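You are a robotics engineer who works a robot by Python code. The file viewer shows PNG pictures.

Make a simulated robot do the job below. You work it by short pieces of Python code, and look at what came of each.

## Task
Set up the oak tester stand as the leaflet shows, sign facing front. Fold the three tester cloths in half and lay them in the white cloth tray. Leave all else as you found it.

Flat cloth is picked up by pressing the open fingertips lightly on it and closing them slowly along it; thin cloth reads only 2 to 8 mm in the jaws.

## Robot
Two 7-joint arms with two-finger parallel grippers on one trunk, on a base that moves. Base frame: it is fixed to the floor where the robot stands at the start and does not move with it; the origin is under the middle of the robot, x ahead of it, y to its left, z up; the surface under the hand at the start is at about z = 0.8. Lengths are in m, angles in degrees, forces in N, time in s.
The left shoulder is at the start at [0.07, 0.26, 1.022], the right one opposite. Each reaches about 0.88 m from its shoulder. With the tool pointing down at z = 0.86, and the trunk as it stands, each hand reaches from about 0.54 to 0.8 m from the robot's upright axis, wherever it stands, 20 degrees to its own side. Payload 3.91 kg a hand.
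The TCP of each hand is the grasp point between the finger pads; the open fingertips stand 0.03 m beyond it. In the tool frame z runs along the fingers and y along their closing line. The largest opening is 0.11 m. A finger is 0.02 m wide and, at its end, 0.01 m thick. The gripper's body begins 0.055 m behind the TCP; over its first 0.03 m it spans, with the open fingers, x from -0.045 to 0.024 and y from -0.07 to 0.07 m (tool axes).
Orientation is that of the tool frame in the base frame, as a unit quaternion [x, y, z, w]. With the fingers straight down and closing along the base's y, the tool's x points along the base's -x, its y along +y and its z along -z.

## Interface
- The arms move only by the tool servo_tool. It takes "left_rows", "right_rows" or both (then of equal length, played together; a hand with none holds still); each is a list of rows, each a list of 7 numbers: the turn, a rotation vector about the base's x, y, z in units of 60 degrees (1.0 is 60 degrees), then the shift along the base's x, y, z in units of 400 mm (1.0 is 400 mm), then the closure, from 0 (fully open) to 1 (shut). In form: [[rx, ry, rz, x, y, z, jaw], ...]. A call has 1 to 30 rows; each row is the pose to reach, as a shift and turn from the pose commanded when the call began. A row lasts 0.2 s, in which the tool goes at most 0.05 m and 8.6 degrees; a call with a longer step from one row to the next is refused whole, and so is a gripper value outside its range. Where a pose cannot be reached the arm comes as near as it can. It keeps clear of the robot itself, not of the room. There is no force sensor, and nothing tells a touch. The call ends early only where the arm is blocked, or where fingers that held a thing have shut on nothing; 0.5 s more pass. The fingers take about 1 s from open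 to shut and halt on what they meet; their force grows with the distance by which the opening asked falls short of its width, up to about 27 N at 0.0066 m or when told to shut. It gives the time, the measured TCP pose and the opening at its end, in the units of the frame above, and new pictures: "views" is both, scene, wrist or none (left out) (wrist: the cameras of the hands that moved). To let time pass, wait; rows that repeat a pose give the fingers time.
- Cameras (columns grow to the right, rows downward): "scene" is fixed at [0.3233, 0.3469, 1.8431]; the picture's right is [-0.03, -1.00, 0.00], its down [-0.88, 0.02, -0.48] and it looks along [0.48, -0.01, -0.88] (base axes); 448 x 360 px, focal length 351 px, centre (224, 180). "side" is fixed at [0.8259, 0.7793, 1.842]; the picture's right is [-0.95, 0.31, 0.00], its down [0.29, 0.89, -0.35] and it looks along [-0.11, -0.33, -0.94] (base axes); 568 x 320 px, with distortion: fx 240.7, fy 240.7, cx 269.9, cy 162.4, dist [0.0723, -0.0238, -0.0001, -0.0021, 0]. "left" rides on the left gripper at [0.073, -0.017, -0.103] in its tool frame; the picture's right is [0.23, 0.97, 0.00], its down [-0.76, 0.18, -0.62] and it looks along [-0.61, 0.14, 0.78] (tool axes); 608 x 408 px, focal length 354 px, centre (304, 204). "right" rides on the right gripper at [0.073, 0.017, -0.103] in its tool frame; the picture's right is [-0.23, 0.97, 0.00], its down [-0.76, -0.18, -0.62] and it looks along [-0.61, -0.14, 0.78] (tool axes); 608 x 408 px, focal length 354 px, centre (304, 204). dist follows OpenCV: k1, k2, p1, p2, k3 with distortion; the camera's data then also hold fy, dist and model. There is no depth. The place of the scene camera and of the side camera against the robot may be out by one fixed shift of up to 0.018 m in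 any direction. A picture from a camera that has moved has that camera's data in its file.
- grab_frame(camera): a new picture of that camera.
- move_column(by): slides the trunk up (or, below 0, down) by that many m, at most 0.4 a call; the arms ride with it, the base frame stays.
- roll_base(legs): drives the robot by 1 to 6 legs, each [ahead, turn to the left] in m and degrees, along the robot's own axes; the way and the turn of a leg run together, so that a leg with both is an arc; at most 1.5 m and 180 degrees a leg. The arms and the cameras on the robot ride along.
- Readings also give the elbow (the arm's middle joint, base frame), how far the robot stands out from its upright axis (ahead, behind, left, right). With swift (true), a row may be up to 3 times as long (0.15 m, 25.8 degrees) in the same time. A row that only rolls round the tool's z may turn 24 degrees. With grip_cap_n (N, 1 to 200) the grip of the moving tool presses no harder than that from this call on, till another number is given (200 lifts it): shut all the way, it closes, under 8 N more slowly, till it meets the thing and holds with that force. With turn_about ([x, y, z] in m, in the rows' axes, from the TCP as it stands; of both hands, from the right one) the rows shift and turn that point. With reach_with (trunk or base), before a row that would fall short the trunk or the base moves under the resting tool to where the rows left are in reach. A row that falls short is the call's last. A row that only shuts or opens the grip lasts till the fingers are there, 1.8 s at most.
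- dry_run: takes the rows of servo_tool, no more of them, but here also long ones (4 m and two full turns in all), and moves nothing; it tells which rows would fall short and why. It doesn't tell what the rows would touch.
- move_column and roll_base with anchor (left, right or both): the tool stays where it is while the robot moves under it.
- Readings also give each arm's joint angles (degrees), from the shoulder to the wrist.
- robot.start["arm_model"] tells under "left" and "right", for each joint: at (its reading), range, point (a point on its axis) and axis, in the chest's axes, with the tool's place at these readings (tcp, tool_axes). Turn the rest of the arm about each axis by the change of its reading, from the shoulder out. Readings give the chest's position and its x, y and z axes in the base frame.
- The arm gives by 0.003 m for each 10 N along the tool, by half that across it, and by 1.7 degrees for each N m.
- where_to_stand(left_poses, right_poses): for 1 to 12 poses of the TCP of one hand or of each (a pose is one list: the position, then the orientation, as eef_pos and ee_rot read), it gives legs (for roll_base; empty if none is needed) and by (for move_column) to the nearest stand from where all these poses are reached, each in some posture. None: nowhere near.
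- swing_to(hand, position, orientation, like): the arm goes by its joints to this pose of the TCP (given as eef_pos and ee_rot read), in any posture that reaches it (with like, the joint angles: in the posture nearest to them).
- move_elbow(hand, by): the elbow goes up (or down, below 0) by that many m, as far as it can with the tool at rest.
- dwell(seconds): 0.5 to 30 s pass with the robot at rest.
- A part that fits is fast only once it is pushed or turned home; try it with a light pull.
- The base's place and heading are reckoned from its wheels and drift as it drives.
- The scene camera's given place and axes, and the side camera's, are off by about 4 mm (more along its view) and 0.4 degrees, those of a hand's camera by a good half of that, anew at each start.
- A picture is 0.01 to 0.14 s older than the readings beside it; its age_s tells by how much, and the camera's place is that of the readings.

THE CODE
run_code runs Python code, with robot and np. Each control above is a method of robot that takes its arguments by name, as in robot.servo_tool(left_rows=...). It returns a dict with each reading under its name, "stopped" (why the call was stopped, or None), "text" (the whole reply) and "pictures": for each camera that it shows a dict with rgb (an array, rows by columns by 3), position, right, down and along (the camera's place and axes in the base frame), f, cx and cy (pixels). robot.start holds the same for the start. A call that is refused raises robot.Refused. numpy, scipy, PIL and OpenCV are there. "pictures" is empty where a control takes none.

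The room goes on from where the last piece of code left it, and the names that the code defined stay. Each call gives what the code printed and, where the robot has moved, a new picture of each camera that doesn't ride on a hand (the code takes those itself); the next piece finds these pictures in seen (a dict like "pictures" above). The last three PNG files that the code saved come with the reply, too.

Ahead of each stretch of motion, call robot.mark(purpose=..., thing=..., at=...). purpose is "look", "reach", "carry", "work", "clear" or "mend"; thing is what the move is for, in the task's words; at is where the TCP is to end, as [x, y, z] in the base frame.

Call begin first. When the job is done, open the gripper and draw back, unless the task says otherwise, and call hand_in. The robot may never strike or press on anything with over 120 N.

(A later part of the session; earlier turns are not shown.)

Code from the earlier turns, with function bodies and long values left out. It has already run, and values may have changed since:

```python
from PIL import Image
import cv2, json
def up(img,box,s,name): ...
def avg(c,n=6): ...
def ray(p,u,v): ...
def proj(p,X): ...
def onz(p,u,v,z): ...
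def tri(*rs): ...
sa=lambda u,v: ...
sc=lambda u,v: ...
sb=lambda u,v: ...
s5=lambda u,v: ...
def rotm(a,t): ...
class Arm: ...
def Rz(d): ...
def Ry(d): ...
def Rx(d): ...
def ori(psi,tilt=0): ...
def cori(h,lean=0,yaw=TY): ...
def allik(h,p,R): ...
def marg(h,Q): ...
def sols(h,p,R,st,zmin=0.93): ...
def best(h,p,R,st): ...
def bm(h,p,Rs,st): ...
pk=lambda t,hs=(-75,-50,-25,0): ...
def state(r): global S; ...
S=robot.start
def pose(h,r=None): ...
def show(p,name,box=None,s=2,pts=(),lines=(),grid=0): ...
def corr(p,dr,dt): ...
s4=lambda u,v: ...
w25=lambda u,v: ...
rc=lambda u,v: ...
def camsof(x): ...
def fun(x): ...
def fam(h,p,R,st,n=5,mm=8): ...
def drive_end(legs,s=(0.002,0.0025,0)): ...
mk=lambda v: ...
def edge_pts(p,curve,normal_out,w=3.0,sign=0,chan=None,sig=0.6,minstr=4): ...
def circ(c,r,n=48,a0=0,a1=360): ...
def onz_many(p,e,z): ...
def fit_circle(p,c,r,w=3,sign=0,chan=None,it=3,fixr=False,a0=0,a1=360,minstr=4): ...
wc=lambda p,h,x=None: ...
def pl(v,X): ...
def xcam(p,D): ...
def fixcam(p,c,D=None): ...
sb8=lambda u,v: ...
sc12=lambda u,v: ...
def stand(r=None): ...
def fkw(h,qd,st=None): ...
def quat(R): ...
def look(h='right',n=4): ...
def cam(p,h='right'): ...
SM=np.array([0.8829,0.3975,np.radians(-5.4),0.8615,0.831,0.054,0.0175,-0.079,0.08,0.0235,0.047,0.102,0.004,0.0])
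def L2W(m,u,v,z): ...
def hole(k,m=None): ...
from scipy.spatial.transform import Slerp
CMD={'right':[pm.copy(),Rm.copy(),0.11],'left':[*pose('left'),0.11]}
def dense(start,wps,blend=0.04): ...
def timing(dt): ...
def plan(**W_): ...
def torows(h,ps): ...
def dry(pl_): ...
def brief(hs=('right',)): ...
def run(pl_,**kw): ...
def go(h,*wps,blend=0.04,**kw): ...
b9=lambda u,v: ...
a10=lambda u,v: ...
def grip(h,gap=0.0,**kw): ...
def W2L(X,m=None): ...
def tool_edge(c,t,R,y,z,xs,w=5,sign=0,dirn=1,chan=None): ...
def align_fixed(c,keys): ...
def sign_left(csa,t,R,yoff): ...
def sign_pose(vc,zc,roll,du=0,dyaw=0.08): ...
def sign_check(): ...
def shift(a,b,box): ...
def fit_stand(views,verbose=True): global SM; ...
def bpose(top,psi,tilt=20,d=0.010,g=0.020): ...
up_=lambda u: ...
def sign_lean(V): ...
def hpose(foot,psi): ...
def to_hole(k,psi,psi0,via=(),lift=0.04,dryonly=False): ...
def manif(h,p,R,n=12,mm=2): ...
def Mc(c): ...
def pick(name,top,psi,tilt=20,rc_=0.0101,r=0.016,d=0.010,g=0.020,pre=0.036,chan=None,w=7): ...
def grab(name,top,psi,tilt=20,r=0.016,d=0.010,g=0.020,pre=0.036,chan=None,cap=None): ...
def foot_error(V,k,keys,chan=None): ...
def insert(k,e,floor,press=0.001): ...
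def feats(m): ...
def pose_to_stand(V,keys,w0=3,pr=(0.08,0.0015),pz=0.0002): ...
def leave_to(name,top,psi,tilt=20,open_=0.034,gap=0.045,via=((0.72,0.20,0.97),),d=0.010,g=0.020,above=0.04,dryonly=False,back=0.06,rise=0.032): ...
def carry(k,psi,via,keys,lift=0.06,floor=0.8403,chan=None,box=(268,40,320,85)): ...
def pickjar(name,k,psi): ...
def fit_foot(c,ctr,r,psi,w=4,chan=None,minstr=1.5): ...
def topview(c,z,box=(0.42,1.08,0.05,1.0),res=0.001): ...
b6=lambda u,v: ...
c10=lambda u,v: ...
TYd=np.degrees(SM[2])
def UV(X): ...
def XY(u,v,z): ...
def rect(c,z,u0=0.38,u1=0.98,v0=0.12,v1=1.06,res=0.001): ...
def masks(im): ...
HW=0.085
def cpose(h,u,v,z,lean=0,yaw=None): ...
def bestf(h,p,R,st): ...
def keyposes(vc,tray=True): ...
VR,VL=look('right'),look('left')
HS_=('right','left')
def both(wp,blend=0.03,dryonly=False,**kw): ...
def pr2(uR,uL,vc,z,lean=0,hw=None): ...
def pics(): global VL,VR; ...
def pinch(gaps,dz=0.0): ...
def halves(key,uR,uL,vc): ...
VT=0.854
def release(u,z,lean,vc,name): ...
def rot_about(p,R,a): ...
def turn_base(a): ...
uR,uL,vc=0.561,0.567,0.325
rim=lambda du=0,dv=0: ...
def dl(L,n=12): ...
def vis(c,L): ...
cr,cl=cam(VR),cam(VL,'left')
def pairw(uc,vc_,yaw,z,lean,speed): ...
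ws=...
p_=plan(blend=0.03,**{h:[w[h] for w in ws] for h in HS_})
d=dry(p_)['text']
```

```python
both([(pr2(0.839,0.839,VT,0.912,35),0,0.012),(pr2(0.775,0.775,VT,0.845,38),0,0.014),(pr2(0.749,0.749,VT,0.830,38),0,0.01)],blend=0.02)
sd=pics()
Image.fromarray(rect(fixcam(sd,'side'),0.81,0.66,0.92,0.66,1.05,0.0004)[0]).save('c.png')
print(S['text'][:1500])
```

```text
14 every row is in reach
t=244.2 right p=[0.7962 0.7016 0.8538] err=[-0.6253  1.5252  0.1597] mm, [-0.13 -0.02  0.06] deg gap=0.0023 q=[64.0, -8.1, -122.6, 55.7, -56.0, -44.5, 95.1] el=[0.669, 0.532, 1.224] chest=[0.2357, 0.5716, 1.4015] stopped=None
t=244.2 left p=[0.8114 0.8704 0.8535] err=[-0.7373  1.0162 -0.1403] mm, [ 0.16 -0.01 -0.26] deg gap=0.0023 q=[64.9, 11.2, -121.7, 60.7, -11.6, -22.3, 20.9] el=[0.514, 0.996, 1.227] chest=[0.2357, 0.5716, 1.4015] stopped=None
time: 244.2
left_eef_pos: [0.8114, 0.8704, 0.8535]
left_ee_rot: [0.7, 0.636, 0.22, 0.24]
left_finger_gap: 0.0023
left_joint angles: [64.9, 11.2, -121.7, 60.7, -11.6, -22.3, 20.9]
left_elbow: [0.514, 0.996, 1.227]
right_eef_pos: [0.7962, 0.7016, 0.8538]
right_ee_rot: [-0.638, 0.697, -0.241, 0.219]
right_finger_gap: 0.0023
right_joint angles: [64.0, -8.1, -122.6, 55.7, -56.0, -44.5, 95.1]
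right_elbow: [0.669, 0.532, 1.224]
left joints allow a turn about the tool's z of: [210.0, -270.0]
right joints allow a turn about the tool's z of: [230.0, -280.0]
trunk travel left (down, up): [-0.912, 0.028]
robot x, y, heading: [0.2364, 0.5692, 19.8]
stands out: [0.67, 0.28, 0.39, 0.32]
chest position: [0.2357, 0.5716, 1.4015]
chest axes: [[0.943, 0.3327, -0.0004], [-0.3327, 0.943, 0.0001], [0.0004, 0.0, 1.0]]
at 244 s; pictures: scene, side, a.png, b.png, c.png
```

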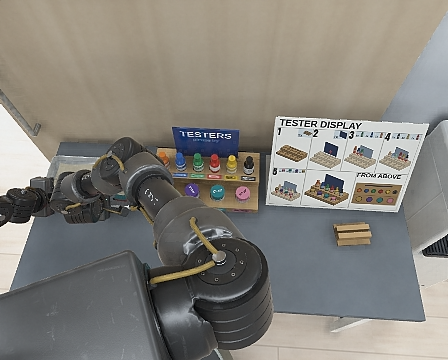

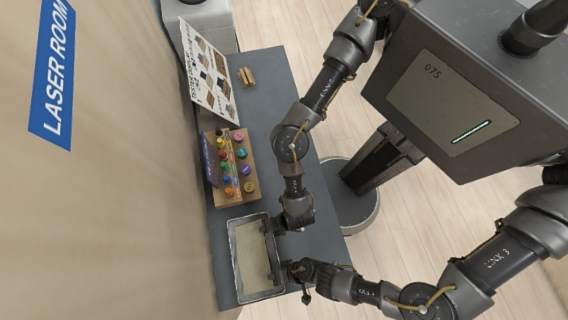

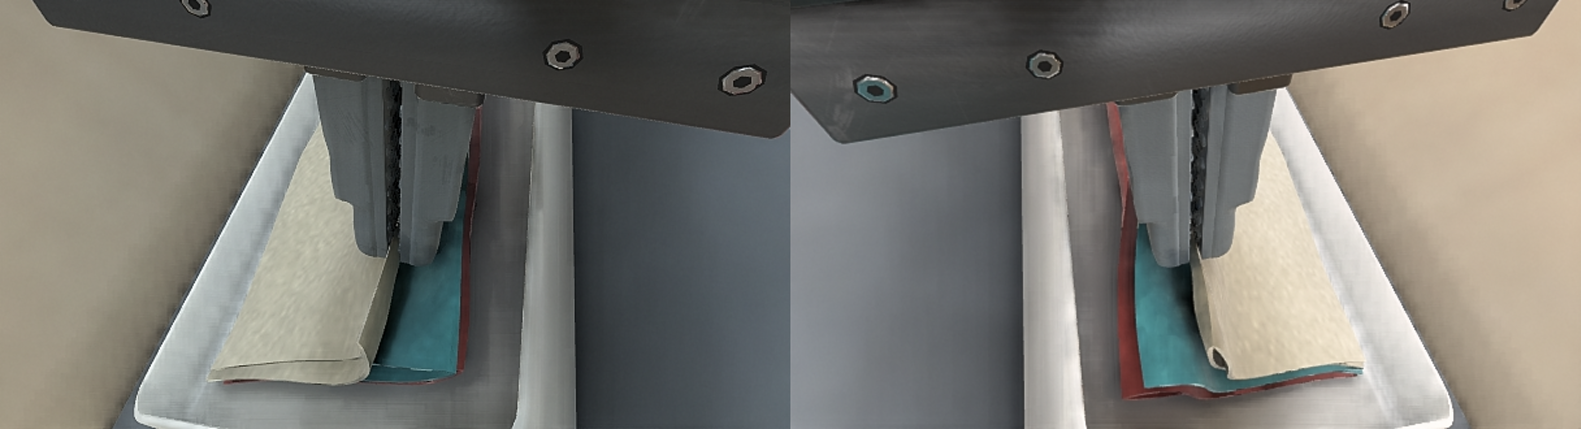

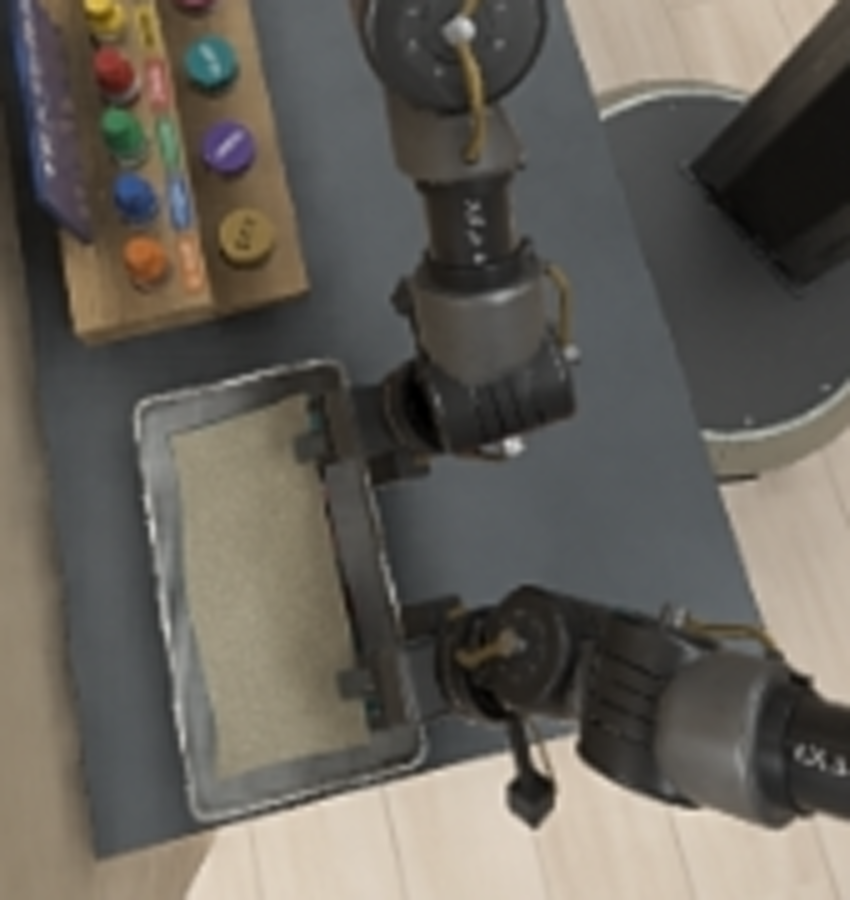

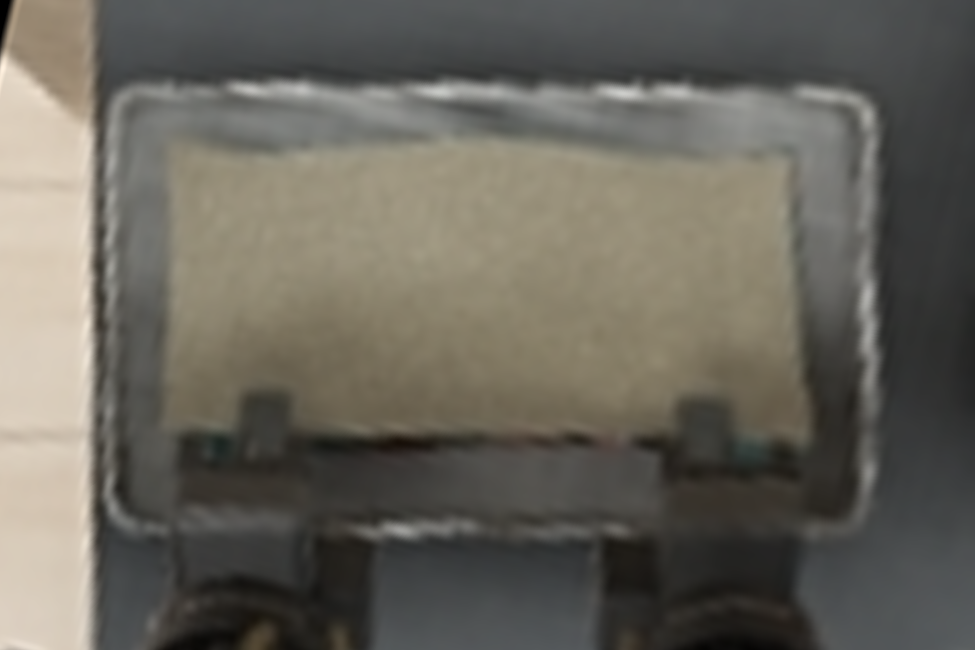

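```python
release(0.749,0.830,38,VT,'beige cloth')
sd=pics()
Image.fromarray(rect(fixcam(sd,'side'),0.81,0.66,0.92,0.66,1.05,0.0004)[0]).save('c.png')
```

```text
t=246.0 right p=[0.7751 0.7033 0.8937] err=[0.3732 1.2266 0.2896] mm, [-0.13 -0.02  0.06] deg gap=0.0182 q=[67.3, -7.0, -118.2, 66.1, -67.8, -48.1, 105.1] el=[0.682, 0.531, 1.245] chest=[0.2356, 0.5716, 1.4017] stopped=None
t=246.0 left p=[0.7894 0.8726 0.8938] err=[-0.6388  1.2176  0.3896] mm, [-0.02 -0.02 -0.24] deg gap=0.0182 q=[69.4, 17.1, -120.2, 75.2, -15.0, -29.4, 22.4] el=[0.507, 1.034, 1.257] chest=[0.2356, 0.5716, 1.4017] stopped=None
at 246 s; pictures: scene, side, a.png, b.png, c.png
```

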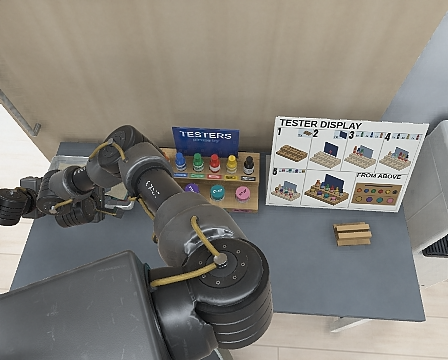

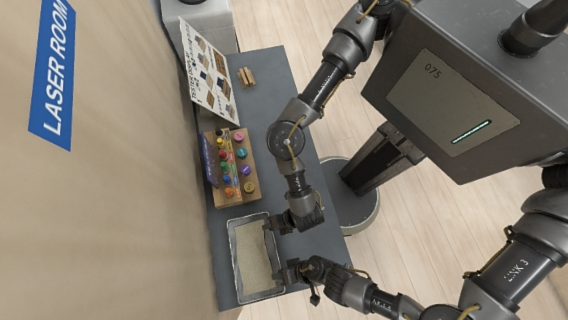

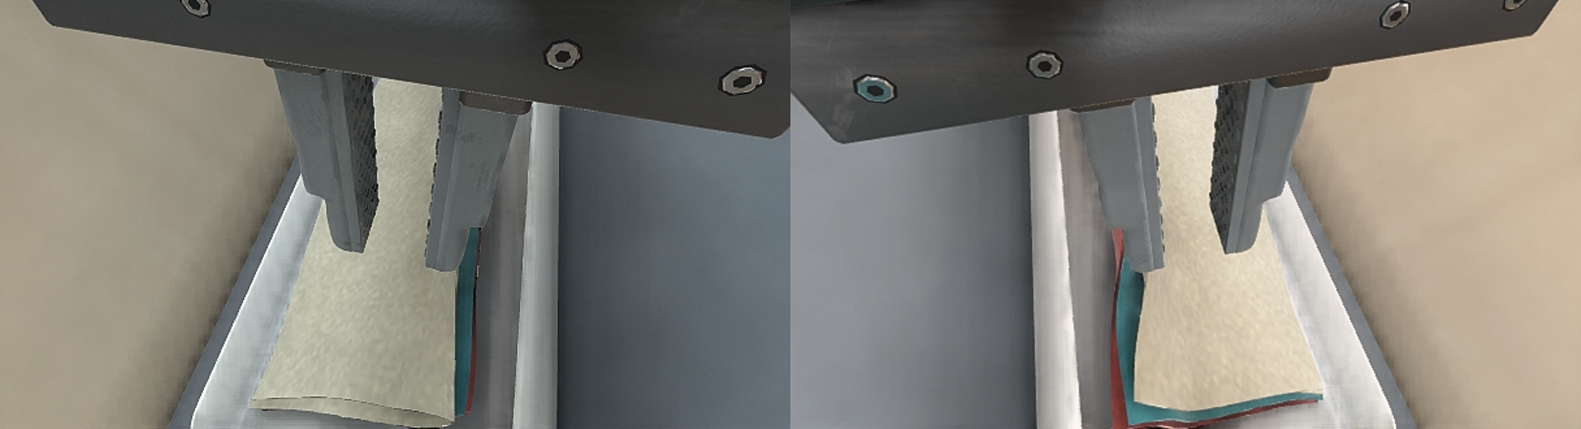

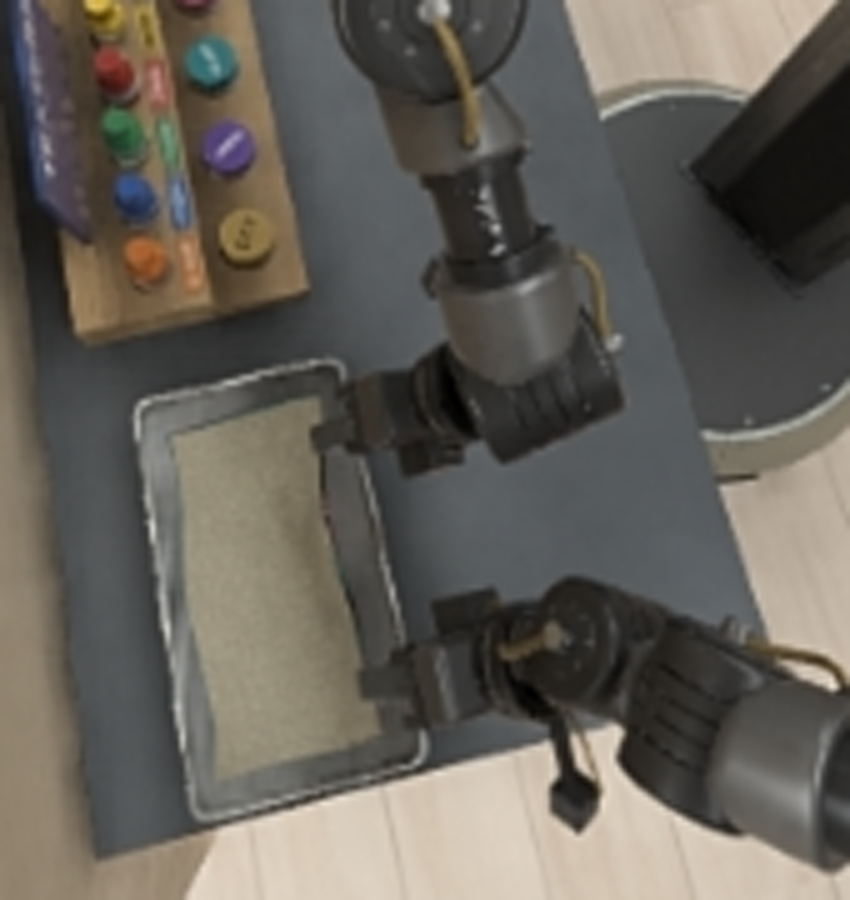

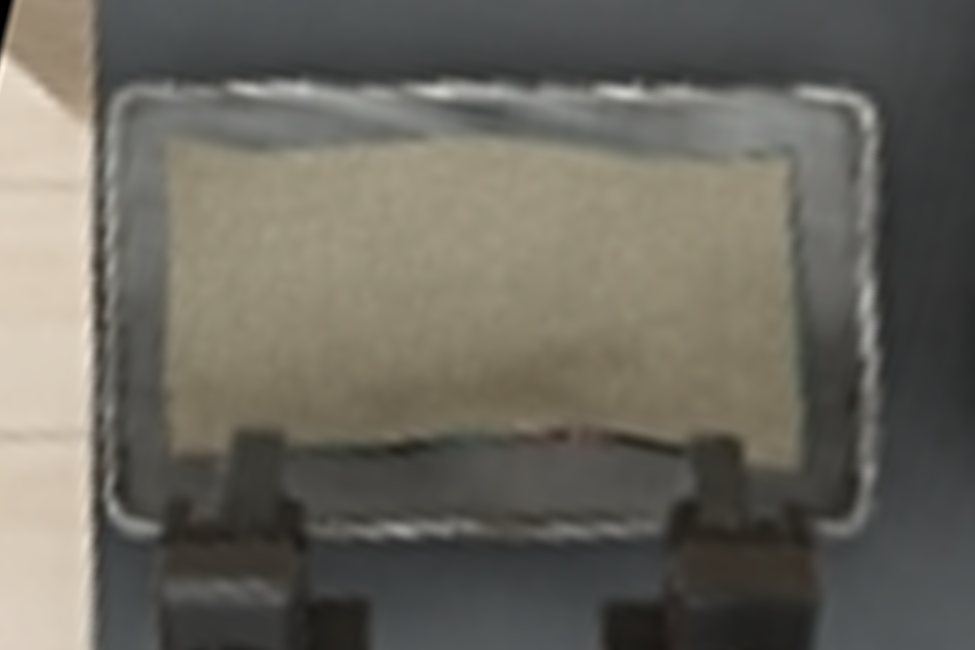

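```python
from scipy.spatial.transform import Rotation as Rot_
def dflt(yaw,lean):
    R0=np.array([[-1,0,0],[0,1,0],[0,0,-1.]])
    return Rot_.from_euler('z',yaw,degrees=True).as_matrix()@Rot_.from_euler('y',-lean,degrees=True).as_matrix()@R0
print(dflt(0,20))
def mid(Ra,Rb,s): return Slerp([0,1],Rot_.from_matrix([Ra,Rb]))([s]).as_matrix()[0]
RL=dflt(TYd,20);RR=dflt(TYd+5,20)
pL=XY(0.60,0.90,0.98);pR=XY(0.57,0.55,0.98)
W_={'left':[(XY(0.675,0.935,0.94),mid(CMD['left'][1],RL,0.2),0.04,0.035),(pL,RL,0.11,0.04)],
    'right':[(XY(0.665,0.745,0.94),mid(CMD['right'][1],RR,0.2),0.04,0.035),(pR,RR,0.11,0.04)]}
print(UV(CMD['left'][0]),UV(CMD['right'][0]))
p_=plan(blend=0.04,**W_);d=dry(p_)['text'];print(len(p_['right']),d)
if 'every row' in d:
    robot.mark(purpose='clear',thing='tester cloths in the cloth tray',at=pR.tolist())
    run(p_)
    VR,VL=look('right',4),look('left',4)
    Image.fromarray(cv2.resize(VL['rgb'],None,fx=2,fy=2,interpolation=cv2.INTER_CUBIC)).save('a.png')
    Image.fromarray(cv2.resize(VR['rgb'],None,fx=2,fy=2,interpolation=cv2.INTER_CUBIC)).save('b.png')
    sd=avg('side',4);Image.fromarray(rect(fixcam(sd,'side'),0.81,0.66,0.92,0.66,1.05,0.0004)[0]).save('c.png')
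```

```text
[[-0.9397  0.      0.342 ]
 [ 0.      1.      0.    ]
 [-0.342   0.     -0.9397]]
[0.7083 0.939  0.8934] [0.7083 0.769  0.8934]
14 right hand would fall short: row 6, 7, 8, 9, 10, 11, 12, 13, 14 (row 6: joint 5, 7 at its end (1 is at the shoulder); short by 0.005 m and 1.0 degrees; another posture of the arm reaches the last pose; with reach_with the robot looks for a place from which the rows are in reach)
at 246 s; pictures: scene, side
```

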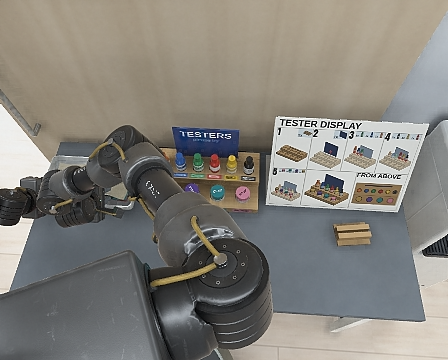

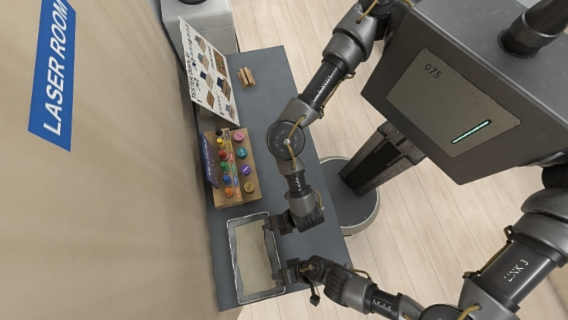

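```python
cands=[]
for (u,v,z,yaw,lean) in [(0.58,0.56,0.97,0,0),(0.60,0.52,0.97,0,0),(0.58,0.56,0.97,20,0),(0.60,0.52,0.97,0,10),(0.60,0.60,0.97,0,0),(0.60,0.50,0.97,-20,10),(0.60,0.55,0.97,-30,0),(0.60,0.55,0.97,30,0)]:
    RR=dflt(TYd+yaw,lean);pR=XY(u,v,z)
    W_={'left':[(XY(0.675,0.935,0.94),mid(CMD['left'][1],RL,0.3),0.04,0.035),(pL,RL,0.11,0.04)],
        'right':[(XY(0.675,0.745,0.94),mid(CMD['right'][1],RR,0.4),0.04,0.035),(pR,RR,0.11,0.04)]}
    p_=plan(blend=0.04,**W_);d=dry(p_)['text'];print((u,v,z,yaw,lean),len(p_['right']),d[:170])
```

```text
(0.58, 0.56, 0.97, 0, 0) 16 right hand would fall short: row 10, 11, 12, 13, 14, 15, 16 (row 10: joint 5, 7 at its end (1 is at the shoulder); short by 0.02 m and 5.0 degrees; another posture of the
(0.6, 0.52, 0.97, 0, 0) 16 right hand would fall short: row 10, 11, 12, 13, 14, 15, 16 (row 10: joint 5, 7 at its end (1 is at the shoulder); short by 0.019 m and 4.0 degrees; another posture of th
(0.58, 0.56, 0.97, 20, 0) 15 right hand would fall short: row 11, 12, 13, 14, 15 (row 11: joint 5, 7 at its end (1 is at the shoulder); short by 0.013 m and 3.0 degrees; another posture of the arm re
(0.6, 0.52, 0.97, 0, 10) 16 right hand would fall short: row 9, 10, 11, 12, 13, 14, 15, 16 (row 9: joint 5, 7 at its end (1 is at the shoulder); short by 0.017 m and 4.0 degrees; another posture of 
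(0.6, 0.6, 0.97, 0, 0) 16 right hand would fall short: row 10, 11, 12, 13, 14, 15, 16 (row 10: joint 5, 7 at its end (1 is at the shoulder); short by 0.008 m and 2.0 degrees; another posture of th
(0.6, 0.5, 0.97, -20, 10) 17 right hand would fall short: row 9, 10, 11, 12, 13, 14, 15, 16, 17 (row 9: joint 5, 7 at its end (1 is at the shoulder); short by 0.028 m and 7.0 degrees; another posture
(0.6, 0.55, 0.97, -30, 0) 18 right hand would fall short: row 9, 10, 11, 12, 13, 14, 15, 16, 17, 18 (row 9: joint 5, 7 at its end (1 is at the shoulder); short by 0.008 m and 3.0 degrees; another pos
(0.6, 0.55, 0.97, 30, 0) 14 every row is in reach
at 246 s; pictures: scene, side
```

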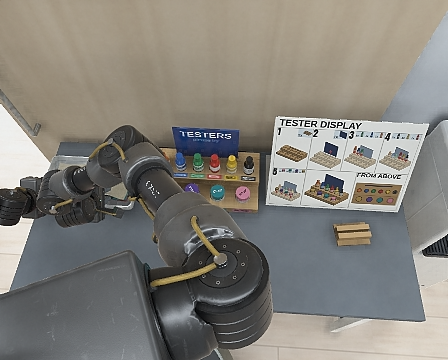

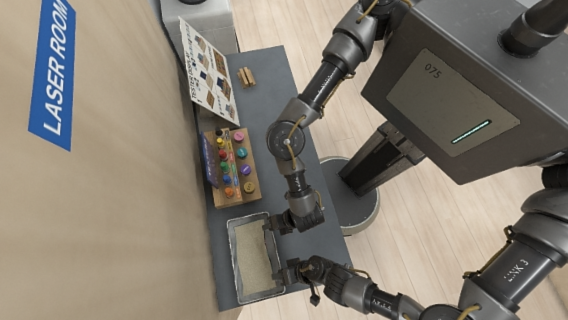

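```python
RR=dflt(TYd+45,5);pR=XY(0.60,0.56,0.97)
W_={'left':[(XY(0.675,0.935,0.94),mid(CMD['left'][1],RL,0.3),0.04,0.035),(pL,RL,0.11,0.04)],
    'right':[(XY(0.675,0.745,0.94),mid(CMD['right'][1],RR,0.4),0.04,0.035),(pR,RR,0.11,0.04)]}
p_=plan(blend=0.04,**W_);d=dry(p_)['text'];print(len(p_['right']),d)
if 'every row' in d:
    robot.mark(purpose='clear',thing='tester cloths in the cloth tray',at=pR.tolist())
    run(p_)
    VR,VL=look('right',4),look('left',4)
    Image.fromarray(cv2.resize(VL['rgb'],None,fx=2,fy=2,interpolation=cv2.INTER_CUBIC)).save('a.png')
    Image.fromarray(cv2.resize(VR['rgb'],None,fx=2,fy=2,interpolation=cv2.INTER_CUBIC)).save('b.png')
    sd=avg('side',4);Image.fromarray(rect(fixcam(sd,'side'),0.81,0.66,0.92,0.66,1.05,0.0004)[0]).save('c.png')
```

```text
14 every row is in reach
t=249.4 left p=[0.6781 0.8438 0.98  ] err=[-0.525   1.5007  0.    ] mm, [-0.12  0.06 -0.09] deg gap=0.1098 q=[64.1, 23.7, -85.8, 101.1, -72.1, -39.1, 132.9] el=[0.479, 1.065, 1.247] chest=[0.2357, 0.5717, 1.4012] stopped=None
t=249.4 right p=[0.6477 0.5055 0.97  ] err=[-0.3009  1.8187  0.    ] mm, [ 0.12  0.04 -0.02] deg gap=0.1098 q=[77.0, 30.0, -113.9, 124.4, -68.5, -31.0, 160.9] el=[0.754, 0.304, 1.312] chest=[0.2357, 0.5717, 1.4012] stopped=None
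at 249 s; pictures: scene, side, a.png, b.png, c.png
```

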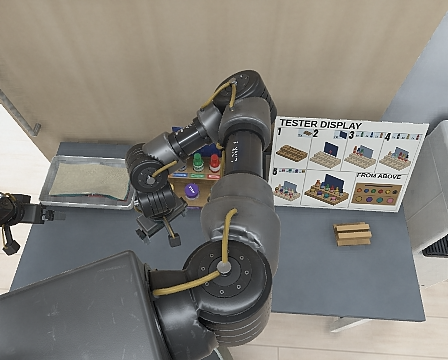

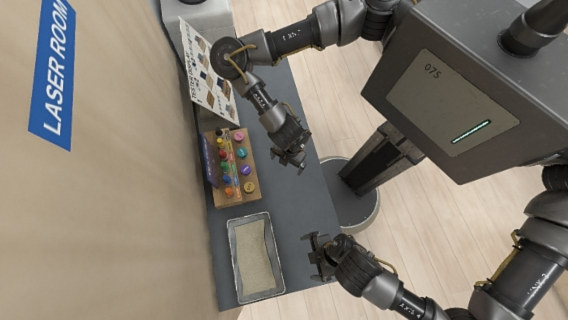

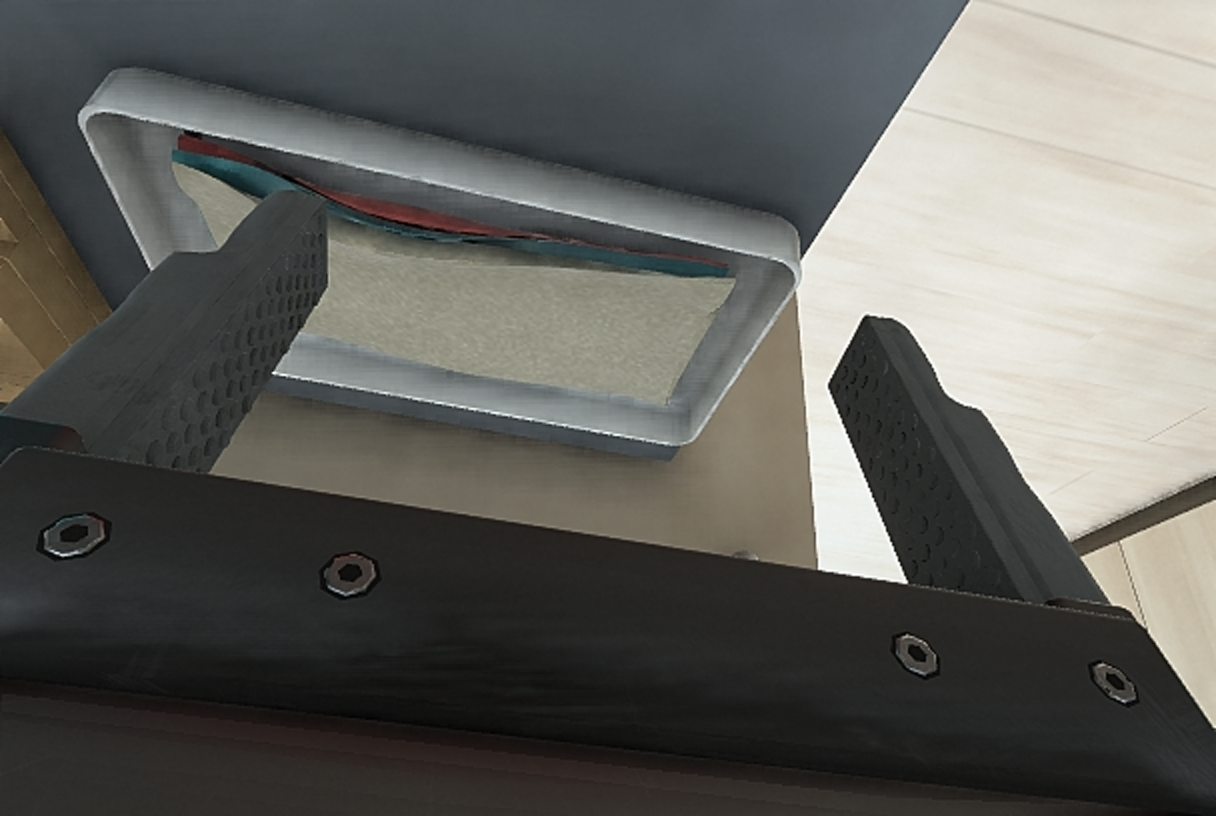

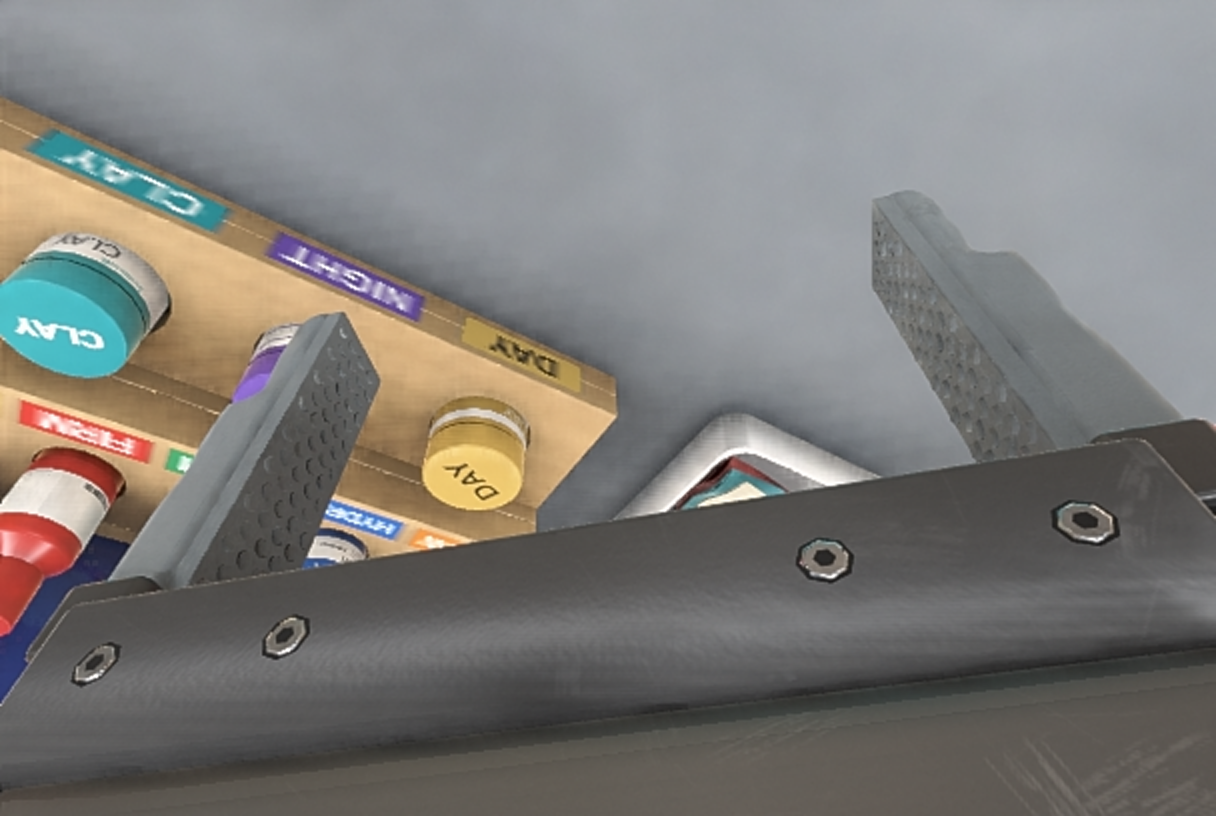

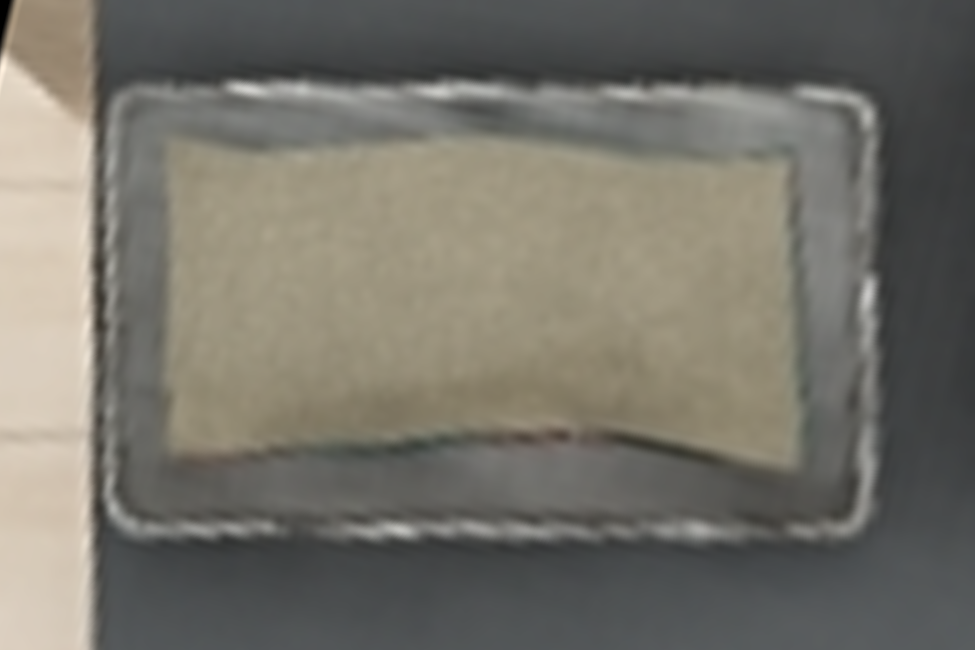

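```python
VL=look('left',8)
im=VL['rgb'][20:240,30:420][::-1,::-1]
Image.fromarray(cv2.resize(np.ascontiguousarray(im),None,fx=4,fy=4,interpolation=cv2.INTER_CUBIC)).save('a.png')
sc=avg('scene',8);sd=avg('side',8)
rows=[]
for z in (0.81,0.825):
    rows.append(np.hstack([rect(c,z,0.69,0.89,0.69,1.02,0.0006)[0] for c in (cam(VL,'left'),fixcam(sd,'side'),fixcam(sc,'scene'))]))
Image.fromarray(np.vstack(rows)).save('b.png')
A=cv2.resize(sc['rgb'][110:220,262:435],None,fx=6,fy=6,interpolation=cv2.INTER_CUBIC)
B=cv2.resize(np.ascontiguousarray(np.rot90(sd['rgb'][115:220,190:270],-1)),None,fx=660/80,fy=660/80,interpolation=cv2.INTER_CUBIC)
Image.fromarray(np.hstack([A,B])).save('c.png')
```

```text
at 249 s; pictures: a.png, b.png, c.png
```

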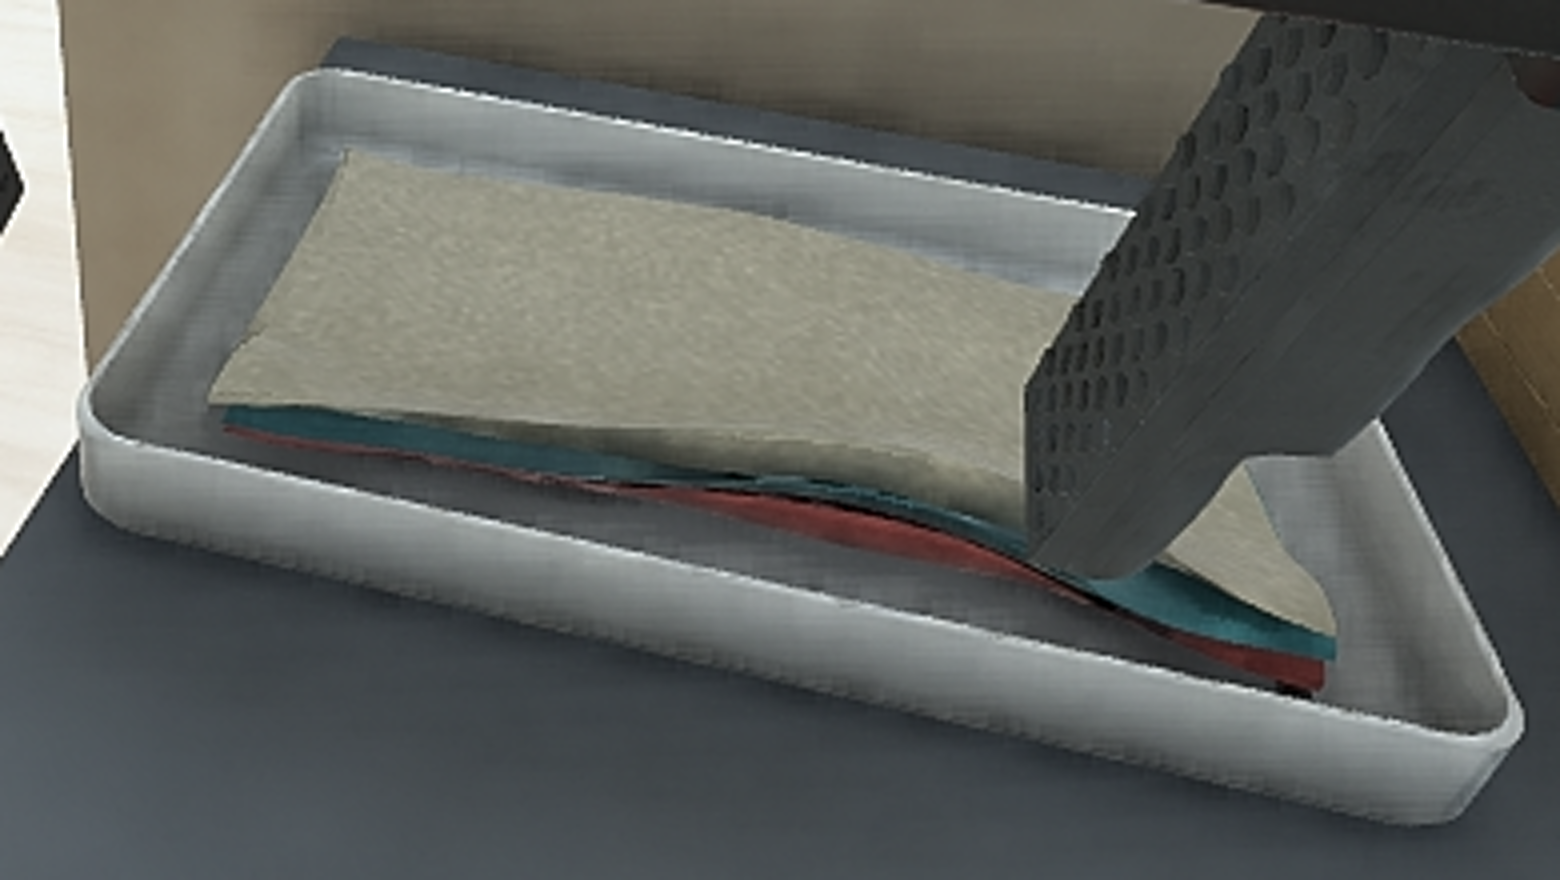

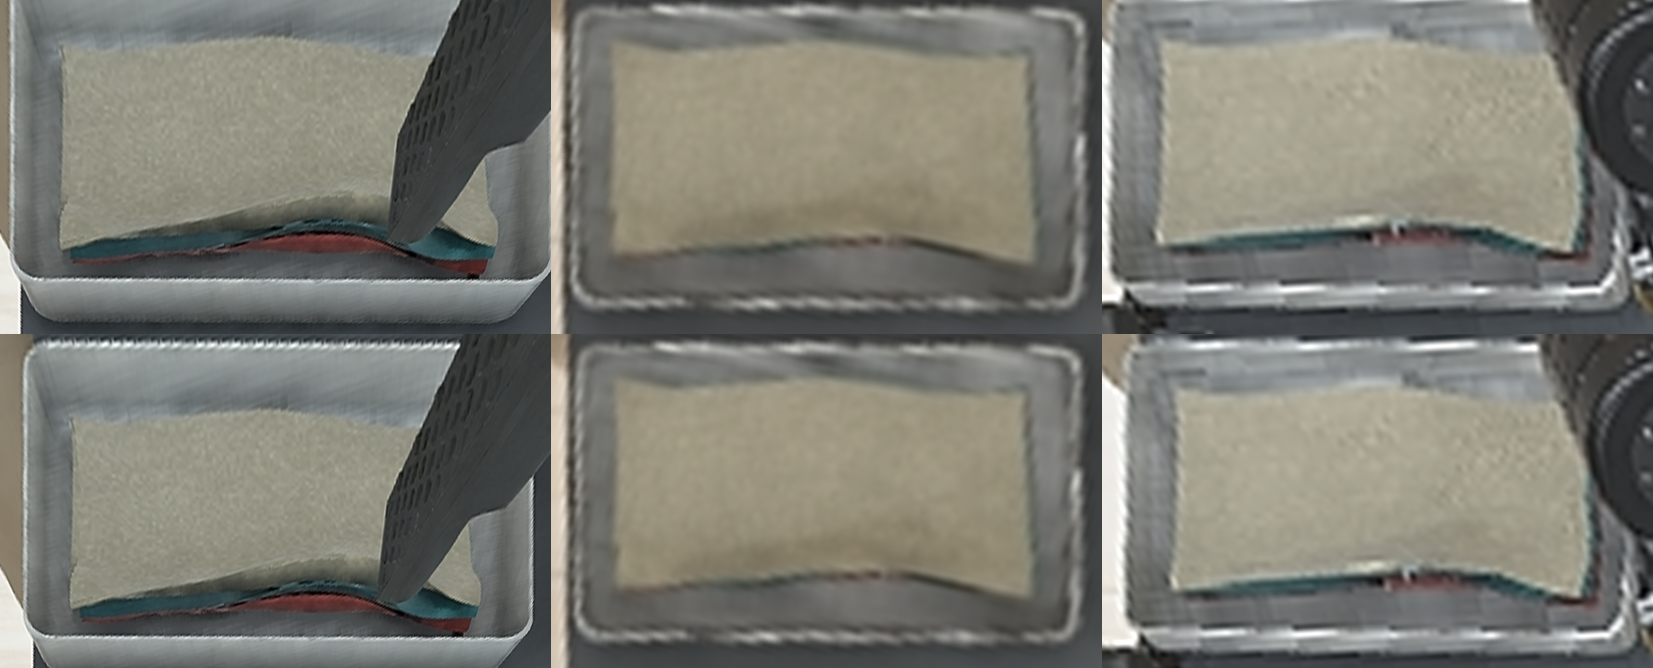

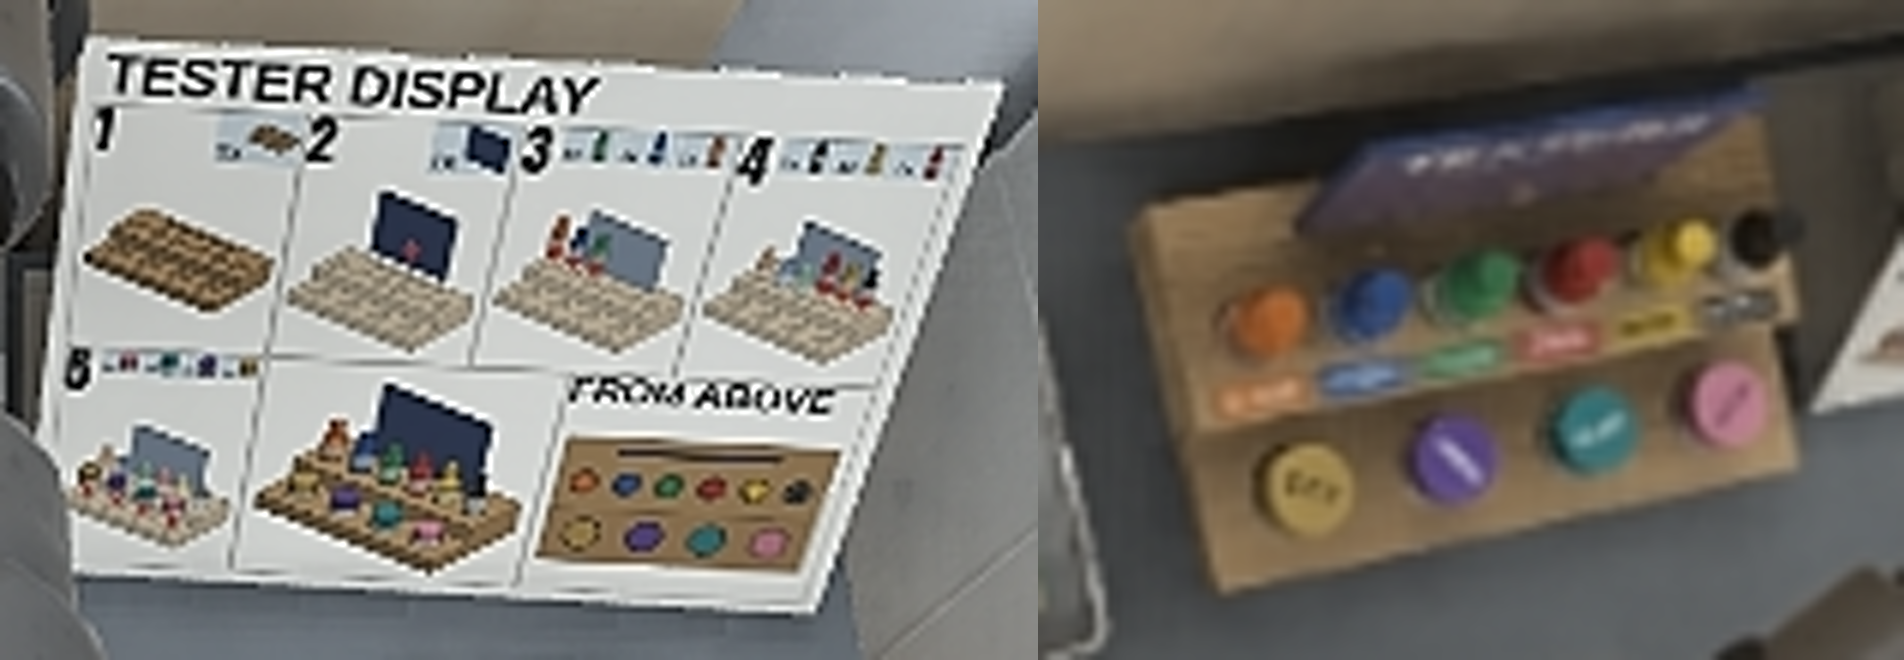

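Request:
hand_in()

```text
Handed in.
```

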